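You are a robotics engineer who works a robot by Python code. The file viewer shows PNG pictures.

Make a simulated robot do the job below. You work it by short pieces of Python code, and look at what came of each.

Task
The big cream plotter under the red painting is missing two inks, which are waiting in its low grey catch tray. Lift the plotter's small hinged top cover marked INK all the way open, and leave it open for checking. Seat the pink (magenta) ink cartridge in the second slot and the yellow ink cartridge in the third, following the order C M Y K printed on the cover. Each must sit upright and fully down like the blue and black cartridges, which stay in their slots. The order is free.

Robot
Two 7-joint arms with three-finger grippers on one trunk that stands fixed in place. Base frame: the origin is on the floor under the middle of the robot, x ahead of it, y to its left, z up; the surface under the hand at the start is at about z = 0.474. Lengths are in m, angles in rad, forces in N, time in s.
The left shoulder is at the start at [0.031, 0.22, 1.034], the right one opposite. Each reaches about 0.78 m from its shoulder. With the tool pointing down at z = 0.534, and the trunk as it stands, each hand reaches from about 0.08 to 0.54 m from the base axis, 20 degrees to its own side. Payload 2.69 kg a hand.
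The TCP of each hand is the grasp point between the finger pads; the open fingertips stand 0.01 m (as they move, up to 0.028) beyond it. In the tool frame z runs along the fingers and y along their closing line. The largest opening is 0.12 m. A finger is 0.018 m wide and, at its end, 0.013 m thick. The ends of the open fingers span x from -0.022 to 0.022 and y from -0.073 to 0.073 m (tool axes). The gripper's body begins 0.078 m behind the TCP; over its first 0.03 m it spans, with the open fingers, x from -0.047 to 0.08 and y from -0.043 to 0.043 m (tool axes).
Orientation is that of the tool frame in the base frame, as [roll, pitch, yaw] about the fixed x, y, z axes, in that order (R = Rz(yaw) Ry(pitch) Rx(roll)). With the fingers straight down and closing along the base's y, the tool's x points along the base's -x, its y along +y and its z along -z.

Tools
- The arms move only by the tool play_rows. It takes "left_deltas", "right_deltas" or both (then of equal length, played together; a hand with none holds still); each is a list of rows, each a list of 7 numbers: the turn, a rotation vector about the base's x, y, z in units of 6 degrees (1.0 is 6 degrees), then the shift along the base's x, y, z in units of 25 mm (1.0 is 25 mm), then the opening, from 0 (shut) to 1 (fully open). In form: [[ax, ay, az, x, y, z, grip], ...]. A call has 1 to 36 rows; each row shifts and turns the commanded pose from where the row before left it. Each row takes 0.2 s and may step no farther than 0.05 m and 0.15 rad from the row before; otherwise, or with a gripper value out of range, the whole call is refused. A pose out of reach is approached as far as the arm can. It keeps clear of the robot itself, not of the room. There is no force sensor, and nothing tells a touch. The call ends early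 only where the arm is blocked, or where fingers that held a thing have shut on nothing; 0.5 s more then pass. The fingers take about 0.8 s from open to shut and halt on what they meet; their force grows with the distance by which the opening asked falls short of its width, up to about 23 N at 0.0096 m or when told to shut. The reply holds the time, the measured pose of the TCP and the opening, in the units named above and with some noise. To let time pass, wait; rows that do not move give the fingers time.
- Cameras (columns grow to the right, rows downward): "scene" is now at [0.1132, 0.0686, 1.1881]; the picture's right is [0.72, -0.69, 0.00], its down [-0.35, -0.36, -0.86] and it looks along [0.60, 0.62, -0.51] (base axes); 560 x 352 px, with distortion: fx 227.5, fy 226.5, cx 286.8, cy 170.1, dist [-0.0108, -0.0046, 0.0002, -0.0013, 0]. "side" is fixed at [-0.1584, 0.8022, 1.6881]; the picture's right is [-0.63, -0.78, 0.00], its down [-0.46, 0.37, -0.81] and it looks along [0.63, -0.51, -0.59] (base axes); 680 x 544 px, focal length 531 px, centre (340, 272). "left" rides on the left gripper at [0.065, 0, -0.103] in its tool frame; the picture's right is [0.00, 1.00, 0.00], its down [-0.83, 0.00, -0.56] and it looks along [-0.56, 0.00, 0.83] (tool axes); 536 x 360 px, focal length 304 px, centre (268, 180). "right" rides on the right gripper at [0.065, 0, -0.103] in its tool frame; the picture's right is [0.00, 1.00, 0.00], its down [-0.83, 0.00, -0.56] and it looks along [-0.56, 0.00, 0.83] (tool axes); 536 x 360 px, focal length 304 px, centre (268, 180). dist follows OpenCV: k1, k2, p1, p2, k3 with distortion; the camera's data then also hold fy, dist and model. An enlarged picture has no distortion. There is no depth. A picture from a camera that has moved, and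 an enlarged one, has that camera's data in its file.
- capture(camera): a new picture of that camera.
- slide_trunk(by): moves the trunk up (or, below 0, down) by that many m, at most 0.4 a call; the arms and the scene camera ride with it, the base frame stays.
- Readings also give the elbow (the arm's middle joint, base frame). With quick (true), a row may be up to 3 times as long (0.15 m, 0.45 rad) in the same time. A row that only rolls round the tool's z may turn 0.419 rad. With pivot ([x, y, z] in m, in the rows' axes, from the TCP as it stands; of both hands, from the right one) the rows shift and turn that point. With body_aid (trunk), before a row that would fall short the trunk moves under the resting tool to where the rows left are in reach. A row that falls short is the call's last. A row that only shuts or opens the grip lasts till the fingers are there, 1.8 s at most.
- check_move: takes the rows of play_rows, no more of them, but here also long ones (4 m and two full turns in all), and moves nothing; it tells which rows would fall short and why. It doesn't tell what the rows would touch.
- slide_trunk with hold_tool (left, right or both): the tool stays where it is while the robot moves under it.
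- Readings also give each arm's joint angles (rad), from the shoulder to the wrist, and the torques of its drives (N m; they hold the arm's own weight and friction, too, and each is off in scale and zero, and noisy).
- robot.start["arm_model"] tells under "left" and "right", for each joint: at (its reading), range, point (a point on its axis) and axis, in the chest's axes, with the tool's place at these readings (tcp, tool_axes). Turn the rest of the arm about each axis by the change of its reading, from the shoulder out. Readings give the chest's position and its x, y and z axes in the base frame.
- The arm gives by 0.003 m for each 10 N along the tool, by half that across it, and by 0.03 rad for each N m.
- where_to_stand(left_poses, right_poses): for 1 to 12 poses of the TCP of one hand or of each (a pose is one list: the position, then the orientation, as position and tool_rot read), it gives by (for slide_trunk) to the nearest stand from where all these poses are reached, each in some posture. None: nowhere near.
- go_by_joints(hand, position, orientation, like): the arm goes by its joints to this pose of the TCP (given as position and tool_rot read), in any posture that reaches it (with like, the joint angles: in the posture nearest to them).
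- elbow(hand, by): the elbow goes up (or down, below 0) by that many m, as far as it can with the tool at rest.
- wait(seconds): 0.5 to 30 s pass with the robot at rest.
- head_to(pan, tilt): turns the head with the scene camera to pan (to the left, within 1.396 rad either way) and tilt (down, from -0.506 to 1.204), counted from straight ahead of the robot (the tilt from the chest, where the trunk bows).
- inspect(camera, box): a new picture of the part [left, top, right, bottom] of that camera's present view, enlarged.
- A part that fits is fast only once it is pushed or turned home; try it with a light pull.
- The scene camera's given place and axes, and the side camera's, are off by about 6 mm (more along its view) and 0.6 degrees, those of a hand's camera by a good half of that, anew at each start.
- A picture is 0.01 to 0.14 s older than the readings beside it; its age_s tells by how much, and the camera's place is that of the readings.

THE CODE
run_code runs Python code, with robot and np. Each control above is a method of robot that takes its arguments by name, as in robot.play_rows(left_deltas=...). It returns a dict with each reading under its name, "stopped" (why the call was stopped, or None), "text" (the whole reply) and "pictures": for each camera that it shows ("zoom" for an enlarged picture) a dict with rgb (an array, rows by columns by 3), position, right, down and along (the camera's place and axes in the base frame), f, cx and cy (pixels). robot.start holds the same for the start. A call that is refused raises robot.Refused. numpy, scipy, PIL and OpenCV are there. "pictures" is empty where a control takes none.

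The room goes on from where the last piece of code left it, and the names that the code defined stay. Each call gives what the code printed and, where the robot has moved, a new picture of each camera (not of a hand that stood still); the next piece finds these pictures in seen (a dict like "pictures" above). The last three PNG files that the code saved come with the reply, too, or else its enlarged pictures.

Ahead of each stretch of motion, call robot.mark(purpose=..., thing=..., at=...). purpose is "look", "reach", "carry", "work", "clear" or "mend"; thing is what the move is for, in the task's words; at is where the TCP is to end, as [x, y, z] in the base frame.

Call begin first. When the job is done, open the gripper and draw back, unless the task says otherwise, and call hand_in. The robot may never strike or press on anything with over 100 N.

Request:
begin()

```text
The code runs in /workdir/runs/start0.
t: 0.0
left_position: [0.3401, 0.22, 1.1431]
left_tool_rot: [-3.142, 0.002, -3.139]
left_width: 0.1201
left_joint angles: [2.96, 0.668, 1.164, 1.484, -0.777, -1.953, 0.801]
left_joint torques: [9.25, -3.55, 5.1, -3.17, -0.1, 0.02, -0.02]
left_elbow: [0.1568, 0.3785, 1.2451]
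right_position: [0.3435, -0.2204, 1.1364]
right_tool_rot: [-3.141, 0.001, 3.141]
right_width: 0.1199
right_joint angles: [2.96, 0.665, 1.14, 1.491, -0.777, -1.929, 0.787]
right_joint torques: [9.7, -3.97, 5.53, -3.0, 0.08, -0.04, -0.04]
right_elbow: [0.1567, -0.3797, 1.2417]
trunk travel left (down, up): [-0.398, 0.04]
chest position: [0.0125, 0.0003, 1.0401]
chest axes: [[0.9522, 0.0, -0.3055], [0.0, 1.0, 0.0], [0.3055, 0.0, 0.9522]]
head pan, tilt: [0.803, 0.529]
at 0 s; pictures: scene, right, left, side
```

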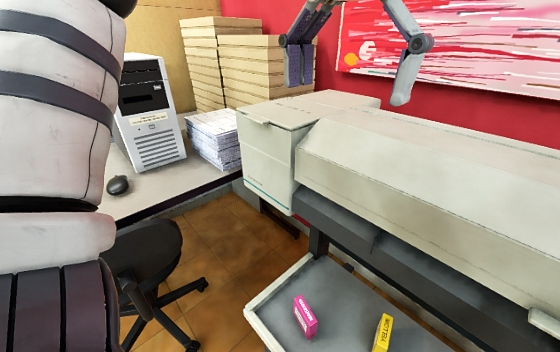

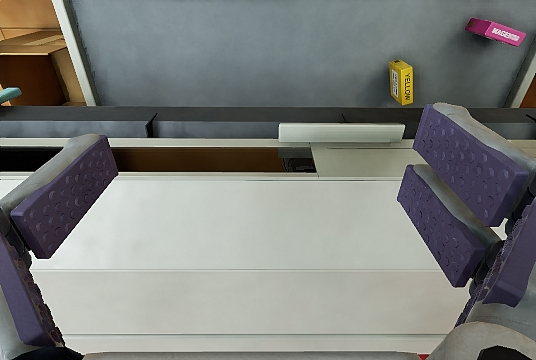

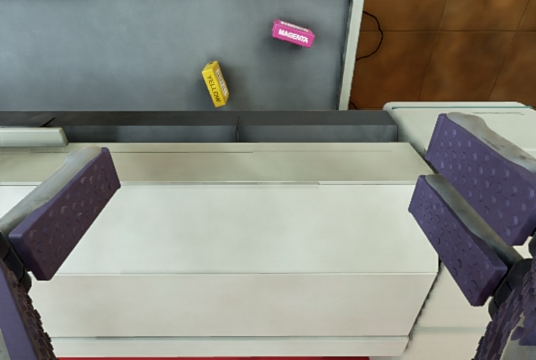

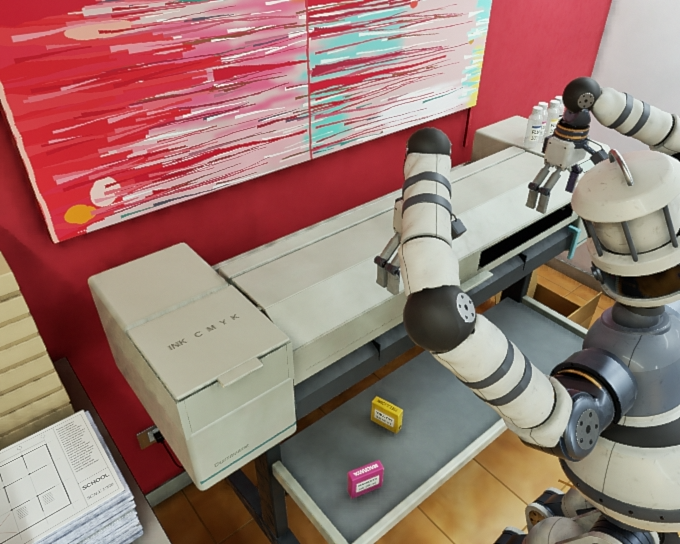

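```python
from PIL import Image
import json
s=robot.start
print(s.keys())
print(s['arm_model'])
for k,p in s['pictures'].items():
    print(k,{a:(b if a!='rgb' else b.shape) for a,b in p.items()})
z1=robot.inspect(camera='side',box=[80,230,320,500])
z2=robot.inspect(camera='scene',box=[220,70,390,220])
z3=robot.inspect(camera='side',box=[320,380,440,510])
for i,z in enumerate([z1,z2,z3]):
    p=z['pictures']['zoom']; print({a:(b if a!='rgb' else b.shape) for a,b in p.items()})
    Image.fromarray(p['rgb']).save(f'z{i}.png')
```

```text
dict_keys(['stopped', 'text', 't', 'left_position', 'left_tool_rot', 'left_width', 'left_joint angles', 'left_joint torques', 'left_elbow', 'right_position', 'right_tool_rot', 'right_width', 'right_joint angles', 'right_joint torques', 'right_elbow', 'trunk travel left (down, up)', 'chest position', 'chest axes', 'head pan, tilt', 'pictures', 'arm_model'])
{'left': {'at': [2.96008, 0.66829, 1.16501, 1.4844, -0.77632, -1.95285, 0.80093], 'range': [[-1.15192, 2.96706], [-0.40143, 2.56563], [-2.56563, 2.56563], [0.03491, 2.51327], [-2.86234, 2.86234], [-2.00713, 2.00713], [-3.00197, 3.00197]], 'point': [[0.02, 0.1542, 0.0], [0.02, 0.2202, 0.0], [0.0324, 0.2743, 0.0674], [0.0752, 0.3803, 0.2386], [0.1211, 0.3423, 0.3068], [0.2128, 0.2208, 0.408], [0.2296, 0.2207, 0.3556]], 'axis': [[0.0, -1.0, 0.0], [-0.9836, 0.0, 0.1806], [-0.1417, -0.6197, -0.7719], [0.8595, 0.3098, -0.4065], [-0.5015, 0.6649, -0.5535], [-0.6825, -0.6972, -0.2192], [-0.3064, 0.0007, 0.9519]], 'slides': [False, False, False, False, False, False, False], 'tcp': [0.2803, 0.2206, 0.1982], 'tool_axes': [[-0.9519, -0.0016, -0.3064], [-0.0013, 1.0, -0.0011], [0.3064, -0.0007, -0.9519]]}, 'right': {'at': [2.96008, 0.66462, 1.139, 1.49121, -0.77685, -1.92841, 0.78714], 'range': [[-1.15192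, 2.96706], [-0.40143, 2.56563], [-2.56563, 2.56563], [0.03491, 2.51327], [-2.86234, 2.86234], [-2.00713, 2.00713], [-3.00197, 3.00197]], 'point': [[0.02, -0.1542, 0.0], [0.02, -0.2202, 0.0], [0.0324, -0.2741, 0.0676], [0.0759, -0.3796, 0.2389], [0.1237, -0.3415, 0.3057], [0.2192, -0.2202, 0.4036], [0.236, -0.2202, 0.3512]], 'axis': [[0.0, -1.0, 0.0], [0.9836, 0.0, -0.1806], [0.1421, -0.6168, 0.7742], [-0.8467, 0.3294, 0.4179], [0.5225, 0.6635, 0.5355], [0.6745, -0.7058, 0.2165], [0.3057, 0.0001, -0.9521]], 'slides': [False, False, False, False, False, False, False], 'tcp': [0.2866, -0.2202, 0.1938], 'tool_axes': [[-0.9521, 0.0, -0.3057], [0.0, 1.0, 0.0001], [0.3057, 0.0001, -0.9521]]}}
scene {'position': array([0.1132, 0.0686, 1.1881]), 'right': array([ 0.7192, -0.6948,  0.    ]), 'down': array([-0.3509, -0.3633, -0.8631]), 'along': array([ 0.5997,  0.6207, -0.5051]), 'f': 227.5, 'cx': 286.8, 'cy': 170.1, 'fy': 226.5, 'dist': array([-0.0108, -0.0046,  0.0002, -0.0013,  0.    ]), 'model': 'radial', 'age_s': 0.038, 'rgb': (352, 560, 3)}
right {'position': array([ 0.2795, -0.2204,  1.2402]), 'right': array([-5.4e-03,  1.0e+00,  2.0e-04]), 'down': array([0.831 , 0.0045, 0.5563]), 'along': array([ 0.5563,  0.0031, -0.831 ]), 'f': 303.6, 'cx': 268.0, 'cy': 180.0, 'age_s': 0.035, 'rgb': (360, 536, 3)}
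left {'position': array([0.2747, 0.2198, 1.2467]), 'right': array([ 2.2e-03,  1.0e+00, -6.0e-04]), 'down': array([ 0.83  , -0.0015,  0.5578]), 'along': array([ 0.5578, -0.0016, -0.83  ]), 'f': 303.6, 'cx': 268.0, 'cy': 180.0, 'age_s': 0.039, 'rgb': (360, 536, 3)}
side {'position': array([-0.1584,  0.8022,  1.6881]), 'right': array([-0.6309, -0.7758,  0.    ]), 'down': array([-0.4556,  0.3705, -0.8095]), 'along': array([ 0.628 , -0.5107, -0.5872]), 'f': 530.8, 'cx': 340.0, 'cy': 272.0, 'age_s': 0.035, 'rgb': (544, 680, 3)}
{'position': array([-0.1584,  0.8022,  1.6881]), 'right': array([-0.6309, -0.7758,  0.    ]), 'down': array([-0.4556,  0.3705, -0.8095]), 'along': array([ 0.628 , -0.5107, -0.5872]), 'f': 1069.4, 'cx': 622.1, 'cy': 84.6, 'age_s': 0.035, 'rgb': (544, 680, 3)}
{'position': array([0.1132, 0.0686, 1.1881]), 'right': array([ 0.7192, -0.6948,  0.    ]), 'down': array([-0.3509, -0.3633, -0.8631]), 'along': array([ 0.5997,  0.6207, -0.5051]), 'f': 525.5, 'cx': 237.1, 'cy': 233.7, 'age_s': 0.038, 'rgb': (350, 560, 3)}
{'position': array([-0.1584,  0.8022,  1.6881]), 'right': array([-0.6309, -0.7758,  0.    ]), 'down': array([-0.4556,  0.3705, -0.8095]), 'along': array([ 0.628 , -0.5107, -0.5872]), 'f': 2221.1, 'cx': 172.6, 'cy': -451.9, 'age_s': 0.035, 'rgb': (544, 680, 3)}
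at 0 s; pictures: z0.png, z1.png, z2.png
```

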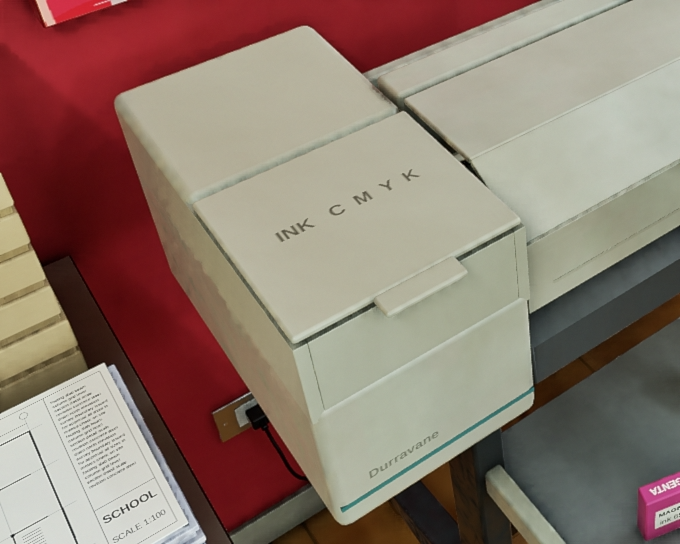

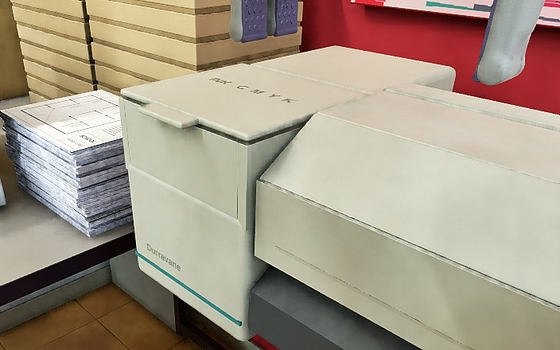

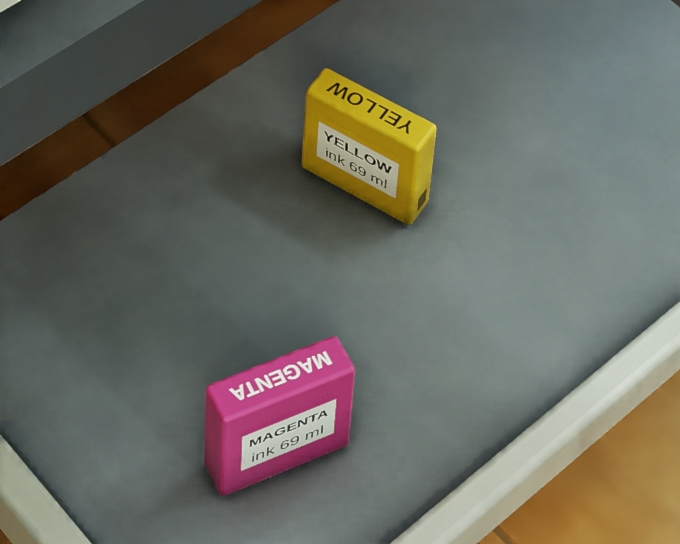

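```python
import cv2
from scipy.spatial.transform import Rotation as Rot
def ray(p,uv):
    u,v=uv
    fy=p.get('fy',p['f'])
    if 'dist' in p and p.get('dist') is not None:
        K=np.array([[p['f'],0,p['cx']],[0,fy,p['cy']],[0,0,1]])
        x,y=cv2.undistortPoints(np.array([[[u,v]]],float),K,np.array(p['dist']))[0,0]
    else:
        x=(u-p['cx'])/p['f']; y=(v-p['cy'])/fy
    d=np.array(p['along'])+x*np.array(p['right'])+y*np.array(p['down'])
    return np.array(p['position']),d/np.linalg.norm(d)
def tri(*obs):
    A=np.zeros((3,3));b=np.zeros(3);rs=[]
    for p,uv in obs:
        o,d=ray(p,uv);M=np.eye(3)-np.outer(d,d);A+=M;b+=M@o;rs.append((o,M))
    X=np.linalg.solve(A,b)
    return X,[round(float(np.linalg.norm(M@(X-o))),4) for o,M in rs]
def onz(p,uv,z):
    o,d=ray(p,uv);return o+d*(z-o[2])/d[2]
def proj(p,X):
    X=np.array(X)-np.array(p['position'])
    z=X@np.array(p['along'])
    return np.array([p['cx']+p['f']*(X@np.array(p['right']))/z,p['cy']+p.get('fy',p['f'])*(X@np.array(p['down']))/z])
def zoom(cam,box,name=None,scale=1):
    p=robot.inspect(camera=cam,box=box)['pictures']['zoom']
    if name:
        im=Image.fromarray(p['rgb'])
        if scale!=1: im=im.resize((int(im.width*scale),int(im.height*scale)),Image.LANCZOS)
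        im.save(name+'.png')
    return p
np.set_printoptions(precision=4,suppress=True)
sideA=z1['pictures']['zoom'];sceneA=z2['pictures']['zoom'];sideC=z3['pictures']['zoom']
sceneC=zoom('scene',[280,280,410,352],'a')
leftC=zoom('left',[185,5,335,115],'b')
rightC=zoom('right',[375,5,536,115],'c')
```

```text
at 0 s; pictures: a.png, b.png, c.png
```

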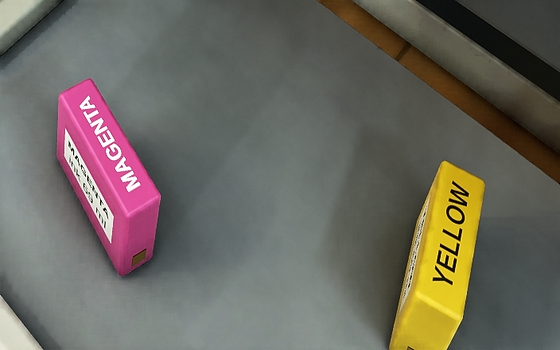

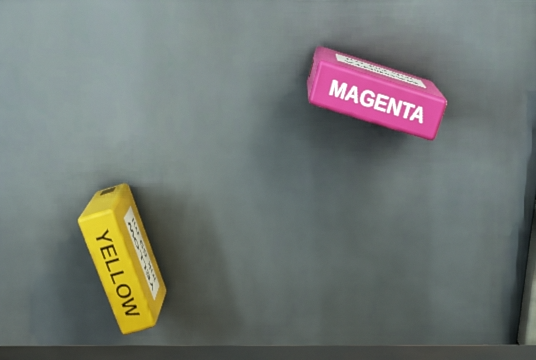

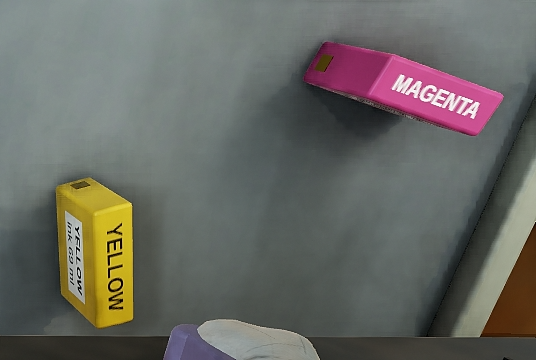

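```python
M={'Mb':[(307,101),(368,99),(160,193),(337,336)],'Mt':[(319,61),(392,54),(131,216),(355,369)],'At':[(447,101),(504,94),(59,95),(222,417)],'Ab':[(434,140),(477,136),(91,78),(205,385)]}
Y={'Yb':[(78,219),(95,210),(462,318),(437,125)],'Yt':[(111,208),(132,203),(417,291),(419,152)],'Wt':[(155,324),(133,320),(443,160),(306,92)],'Wb':[(123,334),(97,327),(485,181),(326,67)]}
cams=[leftC,rightC,sceneC,sideC]
for D in (M,Y):
    P={}
    for k,v in D.items():
        P[k],r=tri(*zip(cams,v));print(k,P[k],r, tri(*zip(cams[:2],v[:2]))[0])
    a=list(P.values());print(np.mean(a,0),np.linalg.norm(a[0]-a[1]),np.linalg.norm(a[1]-a[2]))
for n,a,b in [('FL',(293,341),(120,91)),('FR',(522,222),(248,137)),('HL',(193,203),(247,63)),('HR',(402,111),(368,93)),('tabOL',(388,313),(138,109)),('tabOR',(467,272),(182,125)),('tabIL',(374,299),(153,103)),('tabIR',(454,257),(198,120)),('C',(337,210),(241,87)),('M',(363,197),(256,92)),('Y',(387,185),(272,96)),('K',(410,175),(290,101)),('BL',(116,98),(335,46))]:
    print(n,*tri((sideA,a),(sceneA,b)))
sideT=zoom('side',[170,325,300,415],'a')
sceneT=zoom('scene',[230,95,325,155],'b',1.5)
sideH=zoom('side',[115,265,260,350],'c')
```

```text
Mb [0.3819 0.2315 0.5517] [0.0052, 0.0048, 0.0038, 0.006] [0.3779 0.2274 0.5535]
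Mt [0.3589 0.2374 0.5505] [0.0039, 0.007, 0.004, 0.0069] [0.3543 0.2348 0.5494]
At [0.3815 0.3183 0.551 ] [0.0028, 0.0077, 0.0024, 0.0081] [0.3773 0.3175 0.5465]
Ab [0.4052 0.3122 0.55  ] [0.0032, 0.0062, 0.0027, 0.0068] [0.4012 0.3108 0.5478]
[0.3819 0.2749 0.5508] 0.02377470593577424 0.08402906242074434
Yb [0.4537 0.0761 0.551 ] [0.0046, 0.0073, 0.0026, 0.0082] [0.4486 0.0725 0.5534]
Yt [0.4475 0.0994 0.5504] [0.0052, 0.0056, 0.003, 0.007] [0.4426 0.0956 0.5538]
Wt [0.5288 0.1223 0.5482] [0.0048, 0.0054, 0.0016, 0.0075] [0.5233 0.1187 0.5527]
Wb [0.5354 0.0983 0.5484] [0.0044, 0.0067, 0.0018, 0.0079] [0.5299 0.0948 0.552 ]
[0.4913 0.099  0.5495] 0.024168227995156458 0.08449058500719016
FL [0.463  0.6425 1.0094] [0.0016, 0.0016]
FR [0.4626 0.4166 1.0079] [0.0019, 0.0019]
HL [0.6829 0.6409 1.008 ] [0.0044, 0.0044]
HR [0.6755 0.4202 1.0108] [0.0008, 0.0008]
tabOL [0.4394 0.5682 1.0089] [0.0002, 0.0002]
tabOR [0.4399 0.4907 1.008 ] [0.0012, 0.0012]
tabIL [0.4608 0.5698 1.0104] [0.0012, 0.0012]
tabIR [0.4616 0.4902 1.0088] [0.001, 0.001]
C [0.5784 0.5438 1.0125] [0.0008, 0.0008]
M [0.5786 0.5168 1.0121] [0.0, 0.0]
Y [0.5795 0.491  1.0122] [0.0, 0.0]
K [0.5817 0.465  1.0103] [0.001, 0.001]
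BL [0.9017 0.6412 1.0043] [0.0035, 0.0035]
at 0 s; pictures: a.png, b.png, c.png
```

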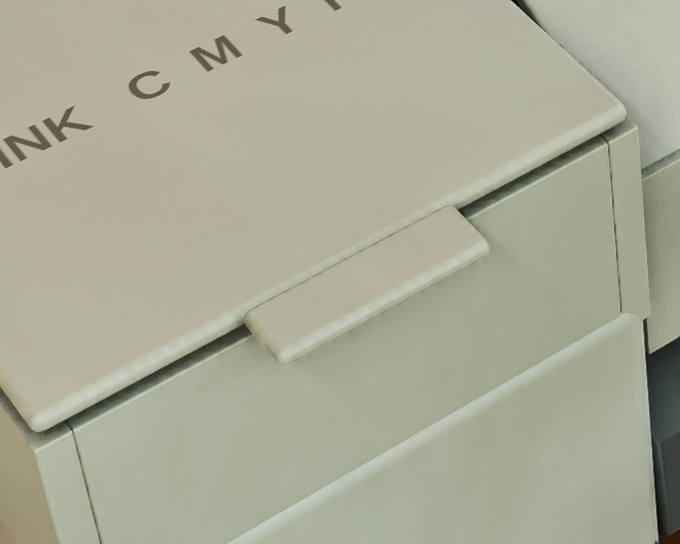

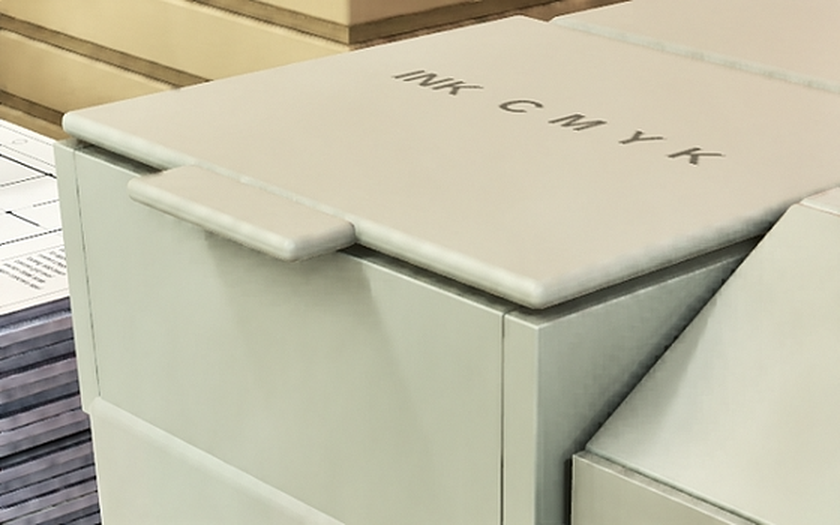

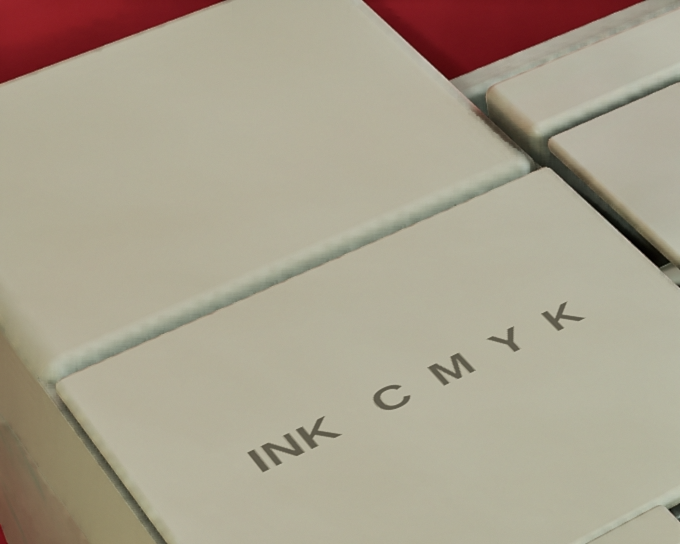

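```python
from scipy.optimize import least_squares
AM=s['arm_model']['left']
q0=np.array(AM['at']);rng=np.array(AM['range']);PT=np.array(AM['point']);AX=np.array(AM['axis']);AX/=np.linalg.norm(AX,axis=1)[:,None]
TA=np.array(AM['tool_axes'])
CP=np.array(s['chest position']);CA=np.array(s['chest axes']).T
print(CP+CA@np.array(AM['tcp']), CA@TA.T, CA@TA)
def fk(q,cp=None,ca=None):
    cp=CP if cp is None else cp; ca=CA if ca is None else ca
    R=np.eye(3);t=np.zeros(3);pts=[]
    for i in range(7):
        pts.append(cp+ca@(R@PT[i]+t))
        Ri=Rot.from_rotvec(AX[i]*(q[i]-q0[i])).as_matrix()
        t=t+R@(PT[i]-Ri@PT[i]);R=R@Ri
    return cp+ca@(R@np.array(AM['tcp'])+t), ca@R@TA.T, np.array(pts)
print(fk(q0))
def ik(p,R,qi,cp=None,ca=None,w=0.003):
    qi=np.clip(qi,rng[:,0]+1e-4,rng[:,1]-1e-4)
    def f(q):
        P,Q,_=fk(q,cp,ca)
        return np.r_[P-p,0.2*Rot.from_matrix(Q@R.T).as_rotvec(),w*(q-qi)]
    r=least_squares(f,qi,bounds=(rng[:,0],rng[:,1]))
    return r.x,np.linalg.norm(r.fun[:6])
def Rtool(yaw,down,camup=True):
    # tool z along heading yaw (deg), pointing 'down' deg below horizontal; closing line horizontal
    a,d=np.radians(yaw),np.radians(down)
    z=np.array([np.cos(a)*np.cos(d),np.sin(a)*np.cos(d),-np.sin(d)])
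    y=np.array([np.sin(a),-np.cos(a),0])*(1 if camup else -1)
    return np.c_[np.cross(y,z),y,z]
rs=np.random.default_rng(0)
for name,p,R in [('tab',[0.43,0.50,0.97],Rtool(15,0)),('end',[0.70,0.48,1.15],Rtool(20,-5)),('slot',[0.56,0.545,0.98],Rtool(0,50)),('slotup',[0.56,0.545,1.08],Rtool(0,50))]:
    print(name, robot.where_to_stand(left_poses=[list(p)+list(Rot.from_matrix(R).as_euler('xyz'))])['text'])
    for k in range(6):
        qi=q0 if k==0 else rs.uniform(rng[:,0],rng[:,1])
        q,e=ik(np.array(p),R,qi,w=0.001)
        if e<0.003: print('  ',q.round(2),round(e,4),fk(q)[2][3])
```

```text
[0.34   0.2209 1.1432] [[-1.     -0.0016  0.0009]
 [-0.0016  1.     -0.0007]
 [-0.0009 -0.0007 -1.    ]] [[-0.8128 -0.0017 -0.5826]
 [-0.0013  1.     -0.0011]
 [ 0.5826 -0.0002 -0.8128]]
(array([0.34  , 0.2209, 1.1432]), array([[-1.    , -0.0016,  0.0009],
       [-0.0016,  1.    , -0.0007],
       [-0.0009, -0.0007, -1.    ]]), array([[0.0315, 0.1545, 1.034 ],
       [0.0315, 0.2205, 1.034 ],
       [0.0639, 0.2746, 1.0944],
       [0.157 , 0.3806, 1.2443],
       [0.2215, 0.3426, 1.2952],
       [0.3398, 0.2211, 1.3636],
       [0.3398, 0.221 , 1.3086]]))
tab by: 0.0
   [ 1.63 -0.2  -1.51  2.24 -2.86 -1.77  1.64] 0.0001 [0.3127 0.1904 0.9586]
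   [ 0.53  0.22 -2.28  2.24  0.71  1.1  -0.4 ] 0.0 [0.1093 0.3042 0.7646]
   [ 2.92  2.26  0.73  2.24 -2.86 -0.57 -2.37] 0.0001 [-0.0361  0.4576  0.8764]
   [ 2.92  2.26  0.73  2.24 -2.86 -0.57 -2.38] 0.0 [-0.036   0.4574  0.8761]
   [ 0.01  2.39  2.44  2.24 -0.69  1.26  3.  ] 0.0 [0.1122 0.4324 1.2189]
   [ 2.92  2.26  0.73  2.24 -2.86 -0.57 -2.37] 0.0001 [-0.0361  0.4576  0.8765]
end by: 0.0
   [1.62 0.72 2.57 1.1  0.16 0.64 0.63] 0.0 [0.2588 0.401  0.997 ]
   [ 2.48  0.01 -0.79  1.1  -0.18  0.51 -2.35] 0.0 [0.2832 0.243  1.1815]
   [ 2.43 -0.04 -0.9   1.1  -0.19  0.53 -2.21] 0.0 [0.2897 0.2323 1.1713]
slot by: 0.0
   [ 2.71  1.01  0.54  1.01 -0.89 -0.88  2.84] 0.0 [0.1619 0.4602 1.1397]
   [ 2.44  1.13  1.11  1.01  1.86  1.04 -0.19] 0.0001 [0.162  0.4737 1.1007]
   [ 2.52  1.11  0.95  1.01  1.95  1.   -0.21] 0.0001 [0.161  0.4716 1.1102]
   [ 2.09  1.16  1.71  1.01 -1.57 -1.2   2.98] 0.0 [0.1701 0.4761 1.067 ]
   [ 2.64  0.41 -0.71  1.01  0.94 -0.89  1.98] 0.0 [0.235  0.3524 1.1977]
   [ 2.69  1.03  0.59  1.01  2.21  0.89 -0.28] 0.0 [0.1614 0.4621 1.1359]
slotup by: None
   [ 2.67  0.87  0.74  0.65 -0.9  -1.2   2.77] 0.0 [0.1889 0.4304 1.1636]
   [ 2.12  0.88  2.36  0.65  1.07  1.58 -0.34] 0.0 [0.2233 0.4313 1.1003]
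   [ 2.61  0.39 -0.95  0.65  1.02 -1.23  2.21] 0.0 [0.2367 0.3519 1.196 ]
   [ 2.13  0.41 -2.3   0.65 -0.59  1.7  -0.83] 0.0 [0.2773 0.3565 1.1159]
at 0 s; pictures: scene, side
```

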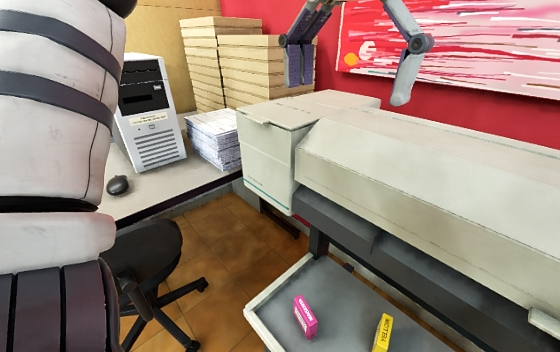

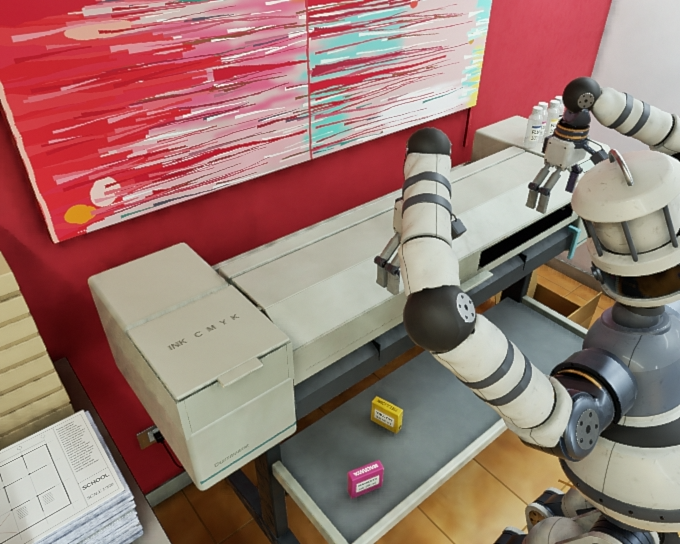

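```python
def ik_e(p,R,qi,el,cp=None,ca=None):
    qi=np.clip(qi,rng[:,0]+1e-4,rng[:,1]-1e-4)
    def f(q):
        P,Q,pts=fk(q,cp,ca)
        return np.r_[P-p,0.2*Rot.from_matrix(Q@R.T).as_rotvec(),0.02*(pts[3]-el)]
    r=least_squares(f,qi,bounds=(rng[:,0],rng[:,1]))
    return r.x,np.linalg.norm(r.fun[:6])
SH=fk(q0)[2][1]
def elbow_at(p,R,sw,SH=SH):
    W=p-0.2204*R[:,2];d=W-SH;L=np.linalg.norm(d);u=d/L
    a=(0.2926**2-0.27**2+L*L)/(2*L);h=np.sqrt(max(0.2926**2-a*a,0))
    up=np.array([0,0,1.])-u*u[2];up/=np.linalg.norm(up);lf=np.cross(up,u)
    return SH+a*u+h*(np.cos(sw)*up+np.sin(sw)*lf)
for name,p,R in [('tab',[0.43,0.51,0.97],Rtool(15,0)),('tab20',[0.43,0.51,0.97],Rtool(15,15)),('mid',[0.49,0.51,1.14],Rtool(15,0)),('end',[0.70,0.50,1.15],Rtool(15,0)),('slot',[0.56,0.545,0.98],Rtool(0,45))]:
    print(name);p=np.array(p)
    qi=np.array([2.7,1.2,0.8,1.5,2.0,0.9,-0.5])
    for sw in range(30,181,25):
        q,e=ik_e(p,R,qi,elbow_at(p,R,np.radians(sw)));qi=q
        print('  ',sw,q.round(2),round(e,4),fk(q)[2][3])
```

```text
tab
   30 [ 0.19  2.25  2.39  2.2  -0.73  1.11  2.87] 0.0 [0.0714 0.4597 1.1976]
   55 [ 0.75  2.    2.14  2.2  -0.7   0.84  2.5 ] 0.0 [0.0035 0.4954 1.1301]
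   80 [ 1.76  1.91  1.41  2.2  -0.49  0.61  2.  ] 0.0 [-0.0395  0.5043  1.0378]
   105 [ 2.6   2.08  0.86  2.2  -0.02  0.5   1.25] 0.0 [-0.0494  0.4847  0.9379]
   130 [2.97 2.29 0.74 2.2  0.38 0.56 0.64] 0.0 [-0.0328  0.4519  0.8669]
   155 [2.97 2.29 0.74 2.2  0.38 0.56 0.64] 0.0001 [-0.0328  0.4519  0.8669]
   180 [2.97 2.29 0.74 2.2  0.38 0.56 0.64] 0.0001 [-0.0328  0.4519  0.8669]
tab20
   30 [ 0.31  2.39  2.4   2.21 -0.6   0.71  2.9 ] 0.0 [0.0528 0.4323 1.2347]
   55 [ 0.73  2.13  2.3   2.21 -0.25  0.54  2.26] 0.0 [-0.0065  0.479   1.1656]
   80 [1.48 1.94 1.83 2.21 0.27 0.54 1.46] 0.0 [-0.0381  0.5022  1.0711]
   105 [2.51 1.98 1.1  2.21 0.61 0.72 0.84] 0.0 [-0.0361  0.4976  0.9689]
   130 [2.97 2.13 0.84 2.21 0.7  0.89 0.54] 0.0 [-0.0154  0.4787  0.9045]
   155 [2.97 2.13 0.84 2.21 0.7  0.89 0.54] 0.0001 [-0.0154  0.4786  0.9045]
   180 [2.97 2.13 0.84 2.21 0.7  0.89 0.54] 0.0001 [-0.0154  0.4786  0.9045]
mid
   30 [1.18 1.74 2.57 1.98 0.55 0.62 1.18] 0.0001 [0.0212 0.5102 1.0739]
   55 [1.18 1.74 2.57 1.98 0.55 0.62 1.18] 0.0001 [0.0212 0.5102 1.0738]
   80 [1.18 1.74 2.57 1.98 0.55 0.62 1.18] 0.0 [0.0213 0.5102 1.0737]
   105 [2.15 1.65 1.7  1.98 0.62 0.71 0.98] 0.0 [0.0339 0.513  1.0384]
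   130 [2.97 1.68 0.94 1.98 0.65 0.76 0.88] 0.0 [0.0426 0.5125 1.0194]
   155 [2.97 1.68 0.94 1.98 0.65 0.76 0.88] 0.0 [0.0426 0.5125 1.0194]
   180 [2.97 1.68 0.94 1.98 0.65 0.76 0.88] 0.0 [0.0426 0.5125 1.0194]
end
   30 [ 2.65  0.58  0.15  0.99 -0.25  0.23  2.87] 0.0 [0.2276 0.3761 1.1855]
   55 [2.56 0.76 0.6  0.99 0.3  0.24 1.92] 0.0 [0.2189 0.41   1.1548]
   80 [2.33 0.89 1.16 0.99 0.59 0.33 1.23] 0.0 [0.2197 0.4302 1.1129]
   105 [2.02 0.91 1.8  0.99 0.63 0.46 0.77] 0.0 [0.2299 0.433  1.0675]
   130 [1.76 0.81 2.39 0.99 0.56 0.58 0.41] 0.0 [0.2476 0.4177 1.0273]
   155 [1.69 0.75 2.57 0.99 0.52 0.62 0.3 ] 0.0 [0.2551 0.4084 1.0158]
   180 [1.69 0.75 2.57 0.99 0.52 0.62 0.3 ] 0.0 [0.2551 0.4084 1.0158]
slot
   30 [ 2.88  0.85 -0.    1.12  2.86  0.61 -0.6 ] 0.0 [0.1599 0.4385 1.181 ]
   55 [ 2.85  0.98  0.25  1.12  2.47  0.68 -0.39] 0.0 [0.1491 0.4583 1.1575]
   80 [ 2.61  1.17  0.84  1.12  1.96  0.87 -0.18] 0.0 [0.1431 0.4805 1.1086]
   105 [ 2.01  1.23  1.77  1.12  1.56  1.1  -0.13] 0.0 [0.1529 0.4859 1.0558]
   130 [ 1.56  1.11  2.55  1.12  1.23  1.33 -0.17] 0.0 [0.175  0.4745 1.0111]
   155 [ 1.55  1.11  2.57  1.12  1.22  1.33 -0.17] 0.0 [0.1759 0.4739 1.0099]
   180 [ 1.55  1.11  2.57  1.12  1.22  1.33 -0.17] 0.0001 [0.1759 0.4738 1.0099]
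at 0 s; pictures: none, as the robot has not moved
```

```python
pre=np.array([0.375,0.515,0.965]);Rpre=Rtool(5,5)
for sw in (85,95,105):
    q1,e=ik_e(pre,Rpre,np.array([2.5,2.0,1.0,2.2,0.3,0.6,1.0]),elbow_at(pre,Rpre,np.radians(sw)))
    print(sw,q1,e)
pre=np.array([0.385,0.52,0.97]);Rpre=Rtool(10,10)
for sw in (85,95,105):
    q1,e=ik_e(pre,Rpre,np.array([2.5,2.0,1.0,2.2,0.3,0.6,1.0]),elbow_at(pre,Rpre,np.radians(sw)))
    print(sw,q1,e)
for t in np.linspace(0,1,11):
    P,R,pts=fk(q0+(q1-q0)*t);print(round(t,1),P,R[:,2],R[:,0],pts[3])
print(robot.where_to_stand(left_poses=[list(pre)+list(Rot.from_matrix(Rpre).as_euler('xyz'))])['text'])
# plotter profile
L0=s['pictures']['left'];R0=s['pictures']['right']
for n,a,b in [('body top front',(476,160),(317,113)),('body slope bottom',(529,247),(257,180)),('body bottom',(531,312),(255,255))]:
    print(n,*tri((sideA,a),(sceneA,b)))
S0=s['pictures']['side'];C0=s['pictures']['scene']
for k in ('side','scene','left'):
    Image.fromarray(s['pictures'][k]['rgb']).resize((s['pictures'][k]['rgb'].shape[1]*2,s['pictures'][k]['rgb'].shape[0]*2),Image.LANCZOS).save(k+'.png')
```

```text
85 [ 1.8979  2.1713  1.3724  2.1945 -0.5546  0.1318  2.023 ] 1.4991649809928042e-07
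95 [2.1478 2.2094 1.2583 2.1947 0.6317 0.1395 0.7584] 1.5007684390776014e-07
105 [2.3755 2.2621 1.1686 2.1947 1.081  0.2648 0.2304] 1.5136387489008845e-07
85 [1.8198 2.1233 1.5046 2.2305 0.1864 0.2868 1.3781] 1.5853235754773312e-07
95 [2.1007 2.1448 1.3541 2.2306 0.5805 0.349  0.8947] 1.5958073508612136e-07
105 [2.3602 2.187  1.2262 2.2306 0.8085 0.4537 0.576 ] 1.6367881408642217e-07
0.0 [0.34   0.2209 1.1432] [ 0.0009 -0.0007 -1.    ] [-1.     -0.0016 -0.0009] [0.157  0.3806 1.2443]
0.1 [0.3468 0.1914 1.1252] [-0.015  -0.3566 -0.9341] [-0.9996  0.0295  0.0047] [0.1551 0.4157 1.2135]
0.2 [0.3529 0.1681 1.13  ] [-0.0048 -0.6675 -0.7446] [-0.9999 -0.0043  0.0102] [0.1471 0.4464 1.1797]
0.3 [0.3641 0.1612 1.1516] [ 0.0597 -0.8828 -0.466 ] [-0.9945 -0.093   0.0488] [0.133  0.4718 1.1442]
0.4 [0.3827 0.1777 1.1787] [ 0.1892 -0.9695 -0.1558] [-0.9668 -0.2116  0.1431] [0.1127 0.4915 1.1086]
0.5 [0.407  0.2187 1.1984] [ 0.3735 -0.9198  0.1206] [-0.8977 -0.3255  0.2971] [0.0869 0.505  1.074 ]
0.6 [0.431  0.2798 1.1993] [ 0.5841 -0.7519  0.3057] [-0.7723 -0.3991  0.4942] [0.0562 0.5119 1.0419]
0.7 [0.4471 0.3522 1.1748] [ 0.7823 -0.5062  0.3631] [-0.5871 -0.4043  0.7013] [0.0215 0.5122 1.0135]
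0.8 [0.4477 0.4239 1.124 ] [ 0.9291 -0.2357  0.285 ] [-0.3521 -0.3282  0.8765] [-0.016   0.5058  0.9895]
0.9 [0.4275 0.4831 1.0524] [0.9958 0.005  0.0919] [-0.0896 -0.1759  0.9803] [-0.055   0.4928  0.9708]
1.0 [0.385 0.52  0.97 ] [ 0.9698  0.171  -0.1736] [0.171  0.0302 0.9848] [-0.0942  0.4735  0.9579]
by: 0.0
body top front [0.5564 0.4054 1.0146] [0.0013, 0.0013]
body slope bottom [0.4681 0.4074 0.9641] [0.0006, 0.0006]
body bottom [0.47   0.4092 0.8722] [0.0, 0.0]
at 0 s; pictures: scene, side, side.png, scene.png, left.png
```

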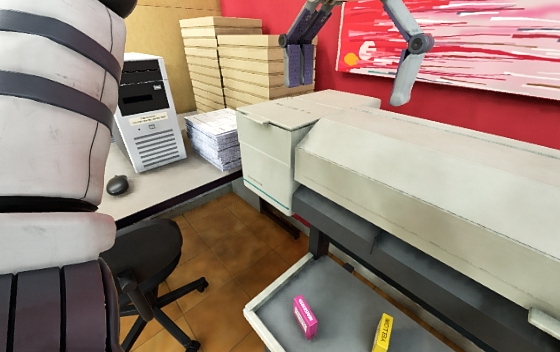

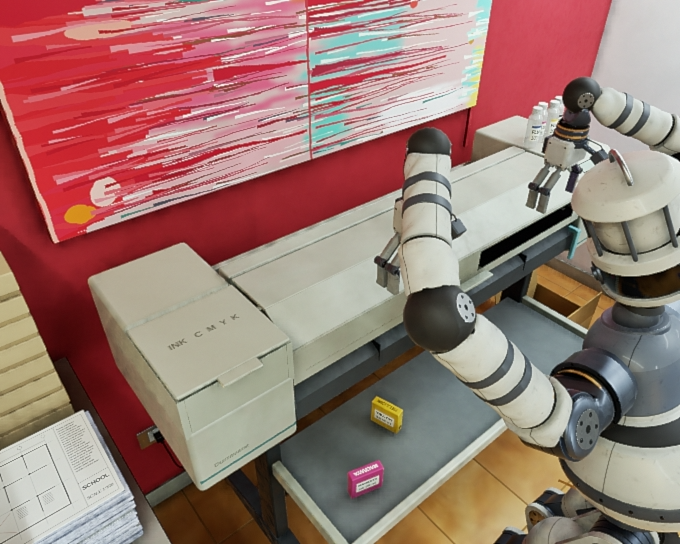

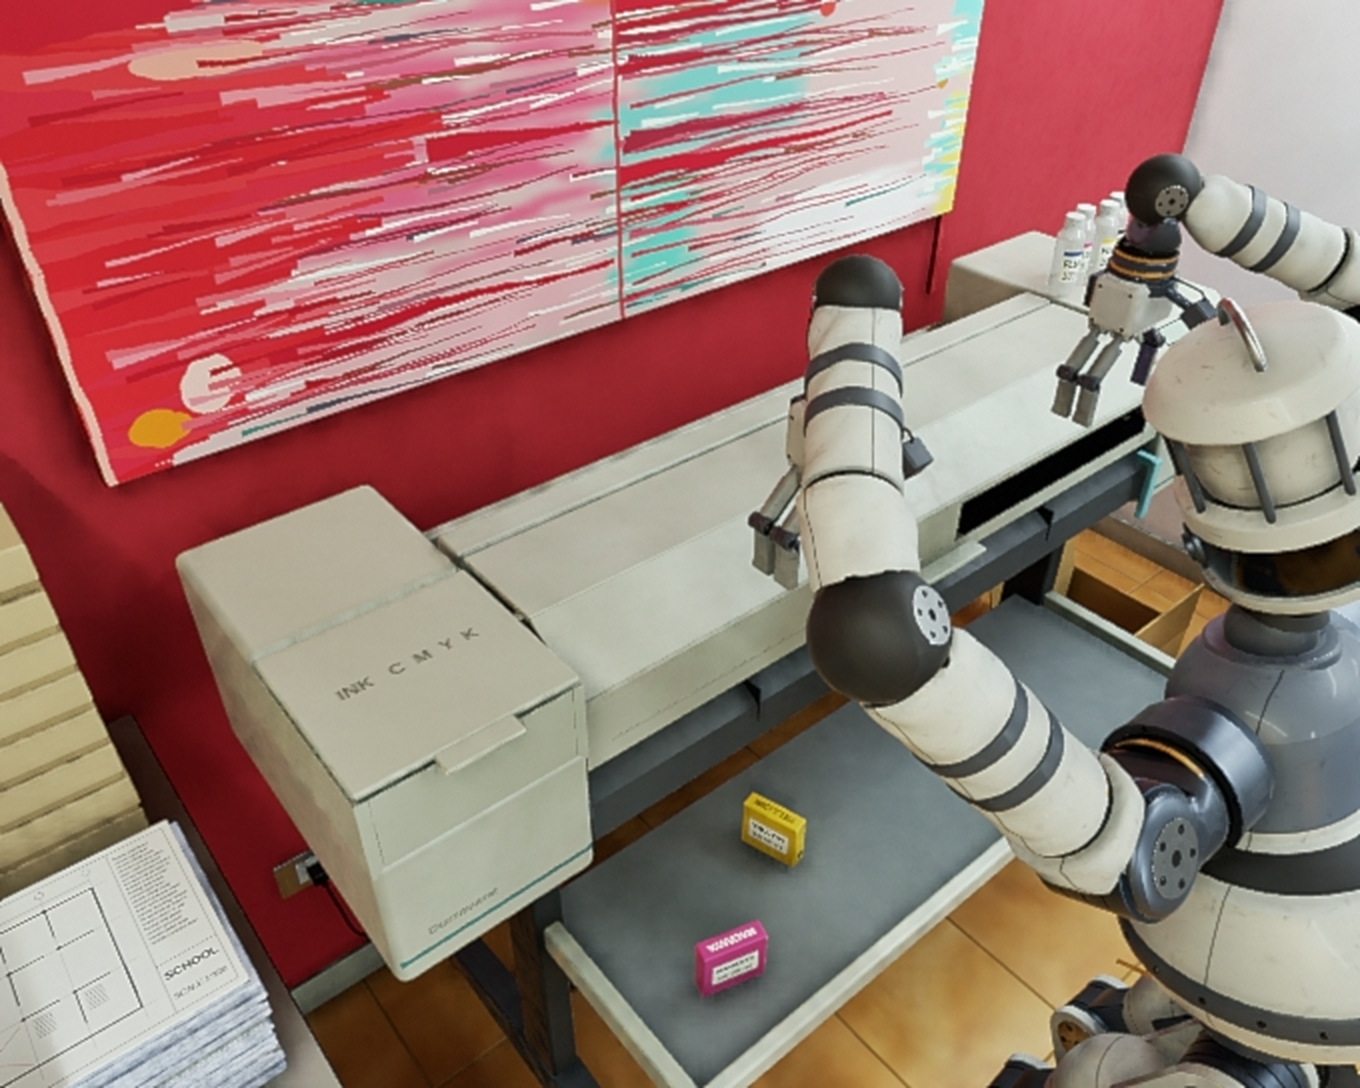

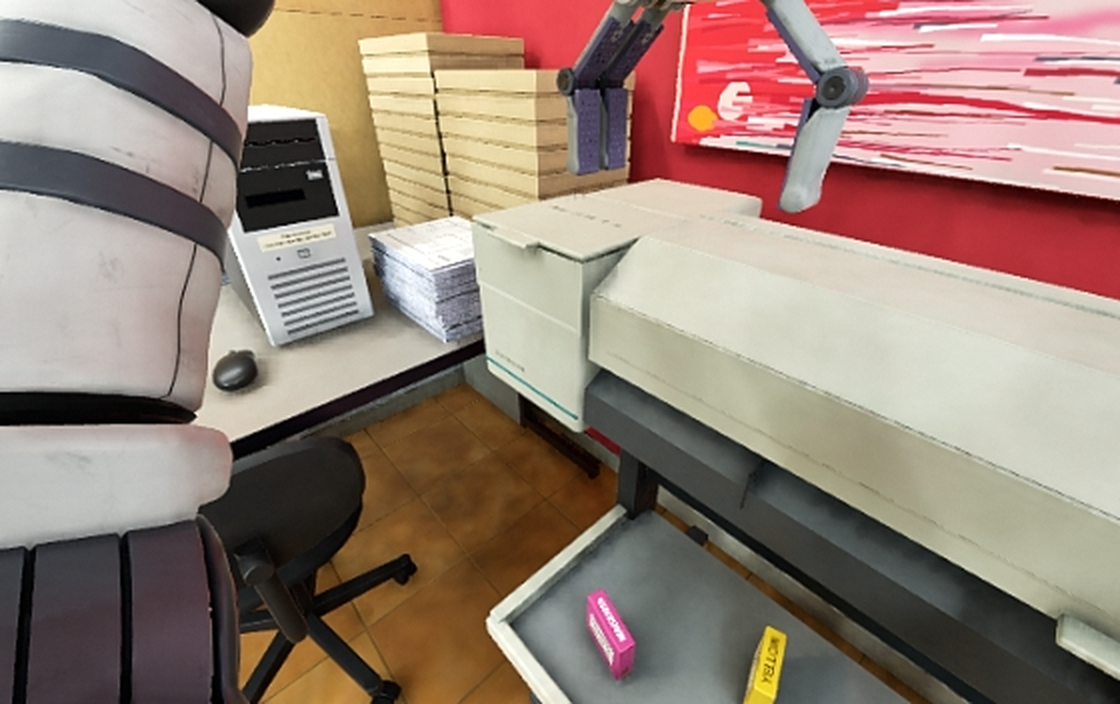

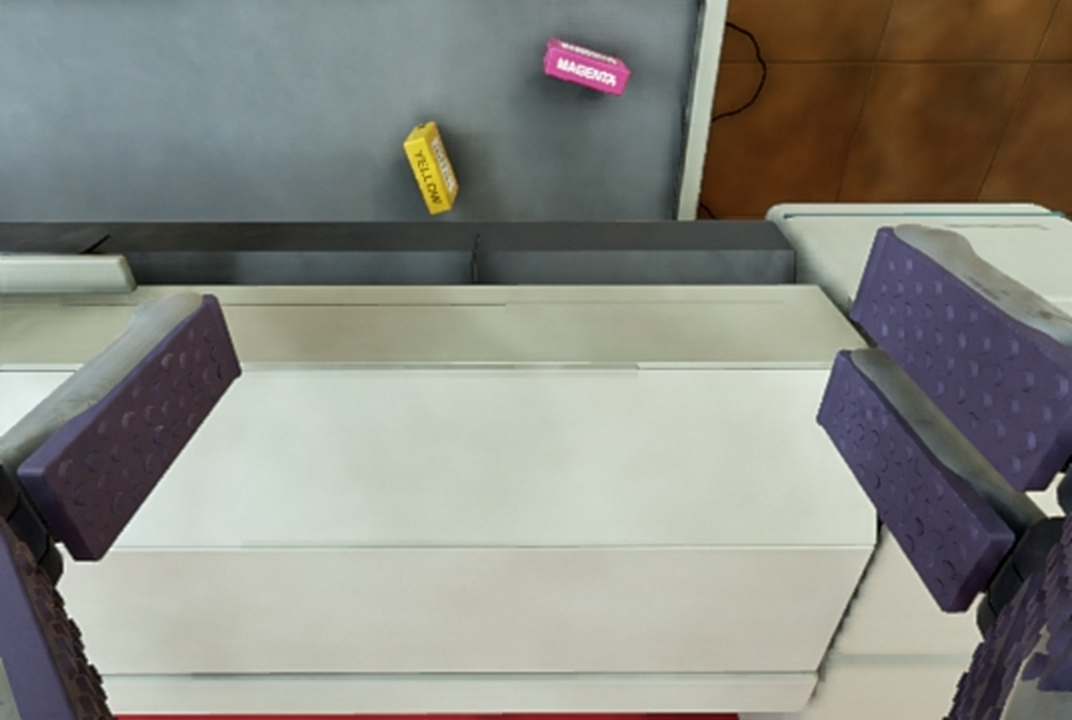

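```python
ch=zoom('scene',[60,190,230,352])
Image.fromarray((255*(ch['rgb']/255.)**0.55).astype('uint8')).resize((1120,700),Image.LANCZOS).save('a.png')
print('seat',[onz(C0,uv,0.47) for uv in [(180,235),(160,217),(150,285),(120,230)]])
print('wheels',[onz(C0,uv,0.03) for uv in [(202,285),(192,345)]], onz(C0,(148,312),0.1))
print('desk',[onz(C0,uv,0.74) for uv in [(115,221),(240,168)]])
for z in (0.5,0.6,0.7,0.8,0.9): print(onz(C0,(122,272),z))
print('tray',[onz(S0,uv,0.5) for uv in [(274,465),(505,422),(525,298),(368,540)]],onz(C0,(245,310),0.5),onz(C0,(310,254),0.5))
```

```text
seat [array([0.2666, 0.8726, 0.47  ]), array([0.2446, 1.0481, 0.47  ]), array([0.1023, 0.718 , 0.47  ]), array([0.09  , 1.0813, 0.47  ])]
wheels [array([0.2999, 0.9211, 0.03  ]), array([0.1369, 0.687 , 0.03  ])] [0.0466 0.9159 0.1   ]
desk [array([0.0967, 0.7509, 0.74  ]), array([0.5234, 0.76  , 0.74  ])]
[0.0486 0.8076 0.5   ]
[0.058  0.7002 0.6   ]
[0.0674 0.5928 0.7   ]
[0.0768 0.4854 0.8   ]
[0.0862 0.378  0.9   ]
tray [array([0.5705, 0.4255, 0.5   ]), array([ 0.283 , -0.1401,  0.5   ]), array([ 0.5728, -0.6438,  0.5   ]), array([0.2767, 0.3673, 0.5   ])] [0.2783 0.4145 0.5   ] [0.566  0.4144 0.5   ]
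at 0 s; pictures: a.png
```

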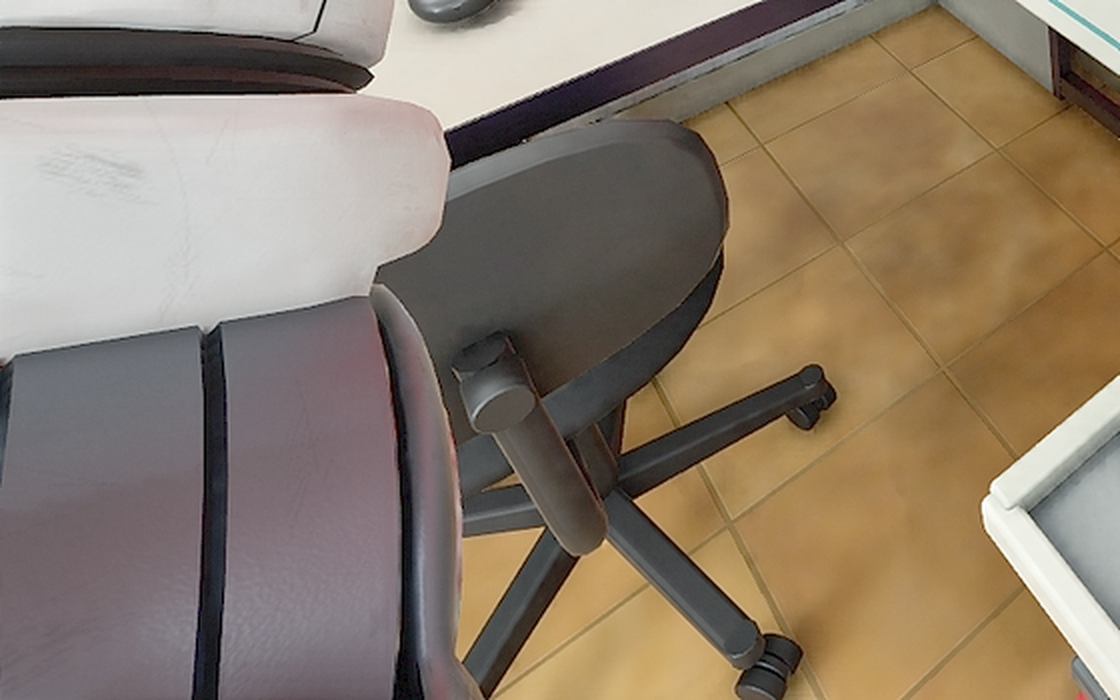

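```python
pre=np.array([0.36,0.525,1.0]);Rpre=Rtool(5,10)
q1,e=ik_e(pre,Rpre,np.array([2.3,2.0,1.2,2.2,0.6,0.4,0.8]),elbow_at(pre,Rpre,np.radians(97)))
print(q1,e)
tips=np.array([[x,y,0.012] for x in(-0.022,0.022) for y in (-0.075,0.075)])
for t in np.linspace(0,1,21):
    P,R,pts=fk(q0+(q1-q0)*t);T=P+tips@R.T;print(round(t,2),P,'xmax',T[:,0].max().round(3),'zmin',T[:,2].min().round(3))
```

```text
[2.0409 2.2291 1.5193 2.1925 1.3625 0.2964 0.174 ] 1.527569536082528e-07
0.0 [0.34   0.2209 1.1432] xmax 0.362 zmin 1.131
0.05 [0.3392 0.2017 1.1305] xmax 0.365 zmin 1.103
0.1 [0.3369 0.1834 1.1258] xmax 0.364 zmin 1.084
0.15 [0.3345 0.1677 1.1289] xmax 0.361 zmin 1.075
0.2 [0.3335 0.1566 1.1386] xmax 0.358 zmin 1.074
0.25 [0.3349 0.1513 1.1534] xmax 0.357 zmin 1.082
0.3 [0.3393 0.1528 1.1714] xmax 0.362 zmin 1.096
0.35 [0.347  0.1616 1.1902] xmax 0.375 zmin 1.113
0.4 [0.3576 0.1778 1.2077] xmax 0.39 zmin 1.131
0.45 [0.3705 0.2008 1.2219] xmax 0.406 zmin 1.147
0.5 [0.3848 0.2298 1.2311] xmax 0.424 zmin 1.161
0.55 [0.3991 0.2635 1.234 ] xmax 0.439 zmin 1.168
0.6 [0.4121 0.3004 1.2298] xmax 0.453 zmin 1.17
0.65 [0.4227 0.339  1.2183] xmax 0.462 zmin 1.163
0.7 [0.4295 0.3774 1.1996] xmax 0.466 zmin 1.15
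0.75 [0.4317 0.414  1.1746] xmax 0.464 zmin 1.13
0.8 [0.4286 0.4473 1.1443] xmax 0.456 zmin 1.105
0.85 [0.4197 0.476  1.1102] xmax 0.441 zmin 1.075
0.9 [0.4051 0.4989 1.0736] xmax 0.42 zmin 1.042
0.95 [0.385  0.5154 1.0364] xmax 0.401 zmin 1.009
1.0 [0.36  0.525 1.   ] xmax 0.382 zmin 0.976
at 0 s; pictures: none, as the robot has not moved
```

```python
def eul(R): return [float(a) for a in Rot.from_matrix(R).as_euler('xyz')]
def upd(r):
    global last,Pn,Rn,qn
    last=r;Pn=np.array(r['left_position']);Rn=Rot.from_euler('xyz',r['left_tool_rot']).as_matrix();qn=np.array(r['left_joint angles'])
    print(r['text']);return r
robot.mark(purpose='reach',thing='tab of the INK cover',at=[0.426,0.525,0.972])
r=upd(robot.go_by_joints(hand='left',position=pre.tolist(),orientation=eul(Rpre),like=q1.tolist()))
```

```text
t: 2.9
left_position: [0.3604, 0.524, 0.9998]
left_tool_rot: [-3.12, -1.395, 0.062]
left_width: 0.1201
left_joint angles: [2.035, 2.231, 1.525, 2.19, 1.386, 0.293, 0.15]
left_joint torques: [-0.77, -2.52, 8.12, 0.35, 0.01, -1.33, 0.09]
left_elbow: [-0.1227, 0.4652, 1.0098]
right_position: [0.3435, -0.2204, 1.1364]
right_tool_rot: [-3.141, 0.001, 3.141]
right_width: 0.1199
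right_joint angles: [2.969, 0.661, 1.131, 1.489, -0.771, -1.927, 0.784]
right_joint torques: [10.07, -4.39, 5.56, -3.09, 0.06, -0.03, -0.04]
right_elbow: [0.1575, -0.3785, 1.2417]
trunk travel left (down, up): [-0.398, 0.04]
chest position: [0.0137, -0.0003, 1.0389]
chest axes: [[0.9515, 0.0001, -0.3076], [-0.0001, 1.0, 0.0], [0.3076, 0.0, 0.9515]]
head pan, tilt: [0.803, 0.529]
at 3 s; pictures: scene, left, side
```

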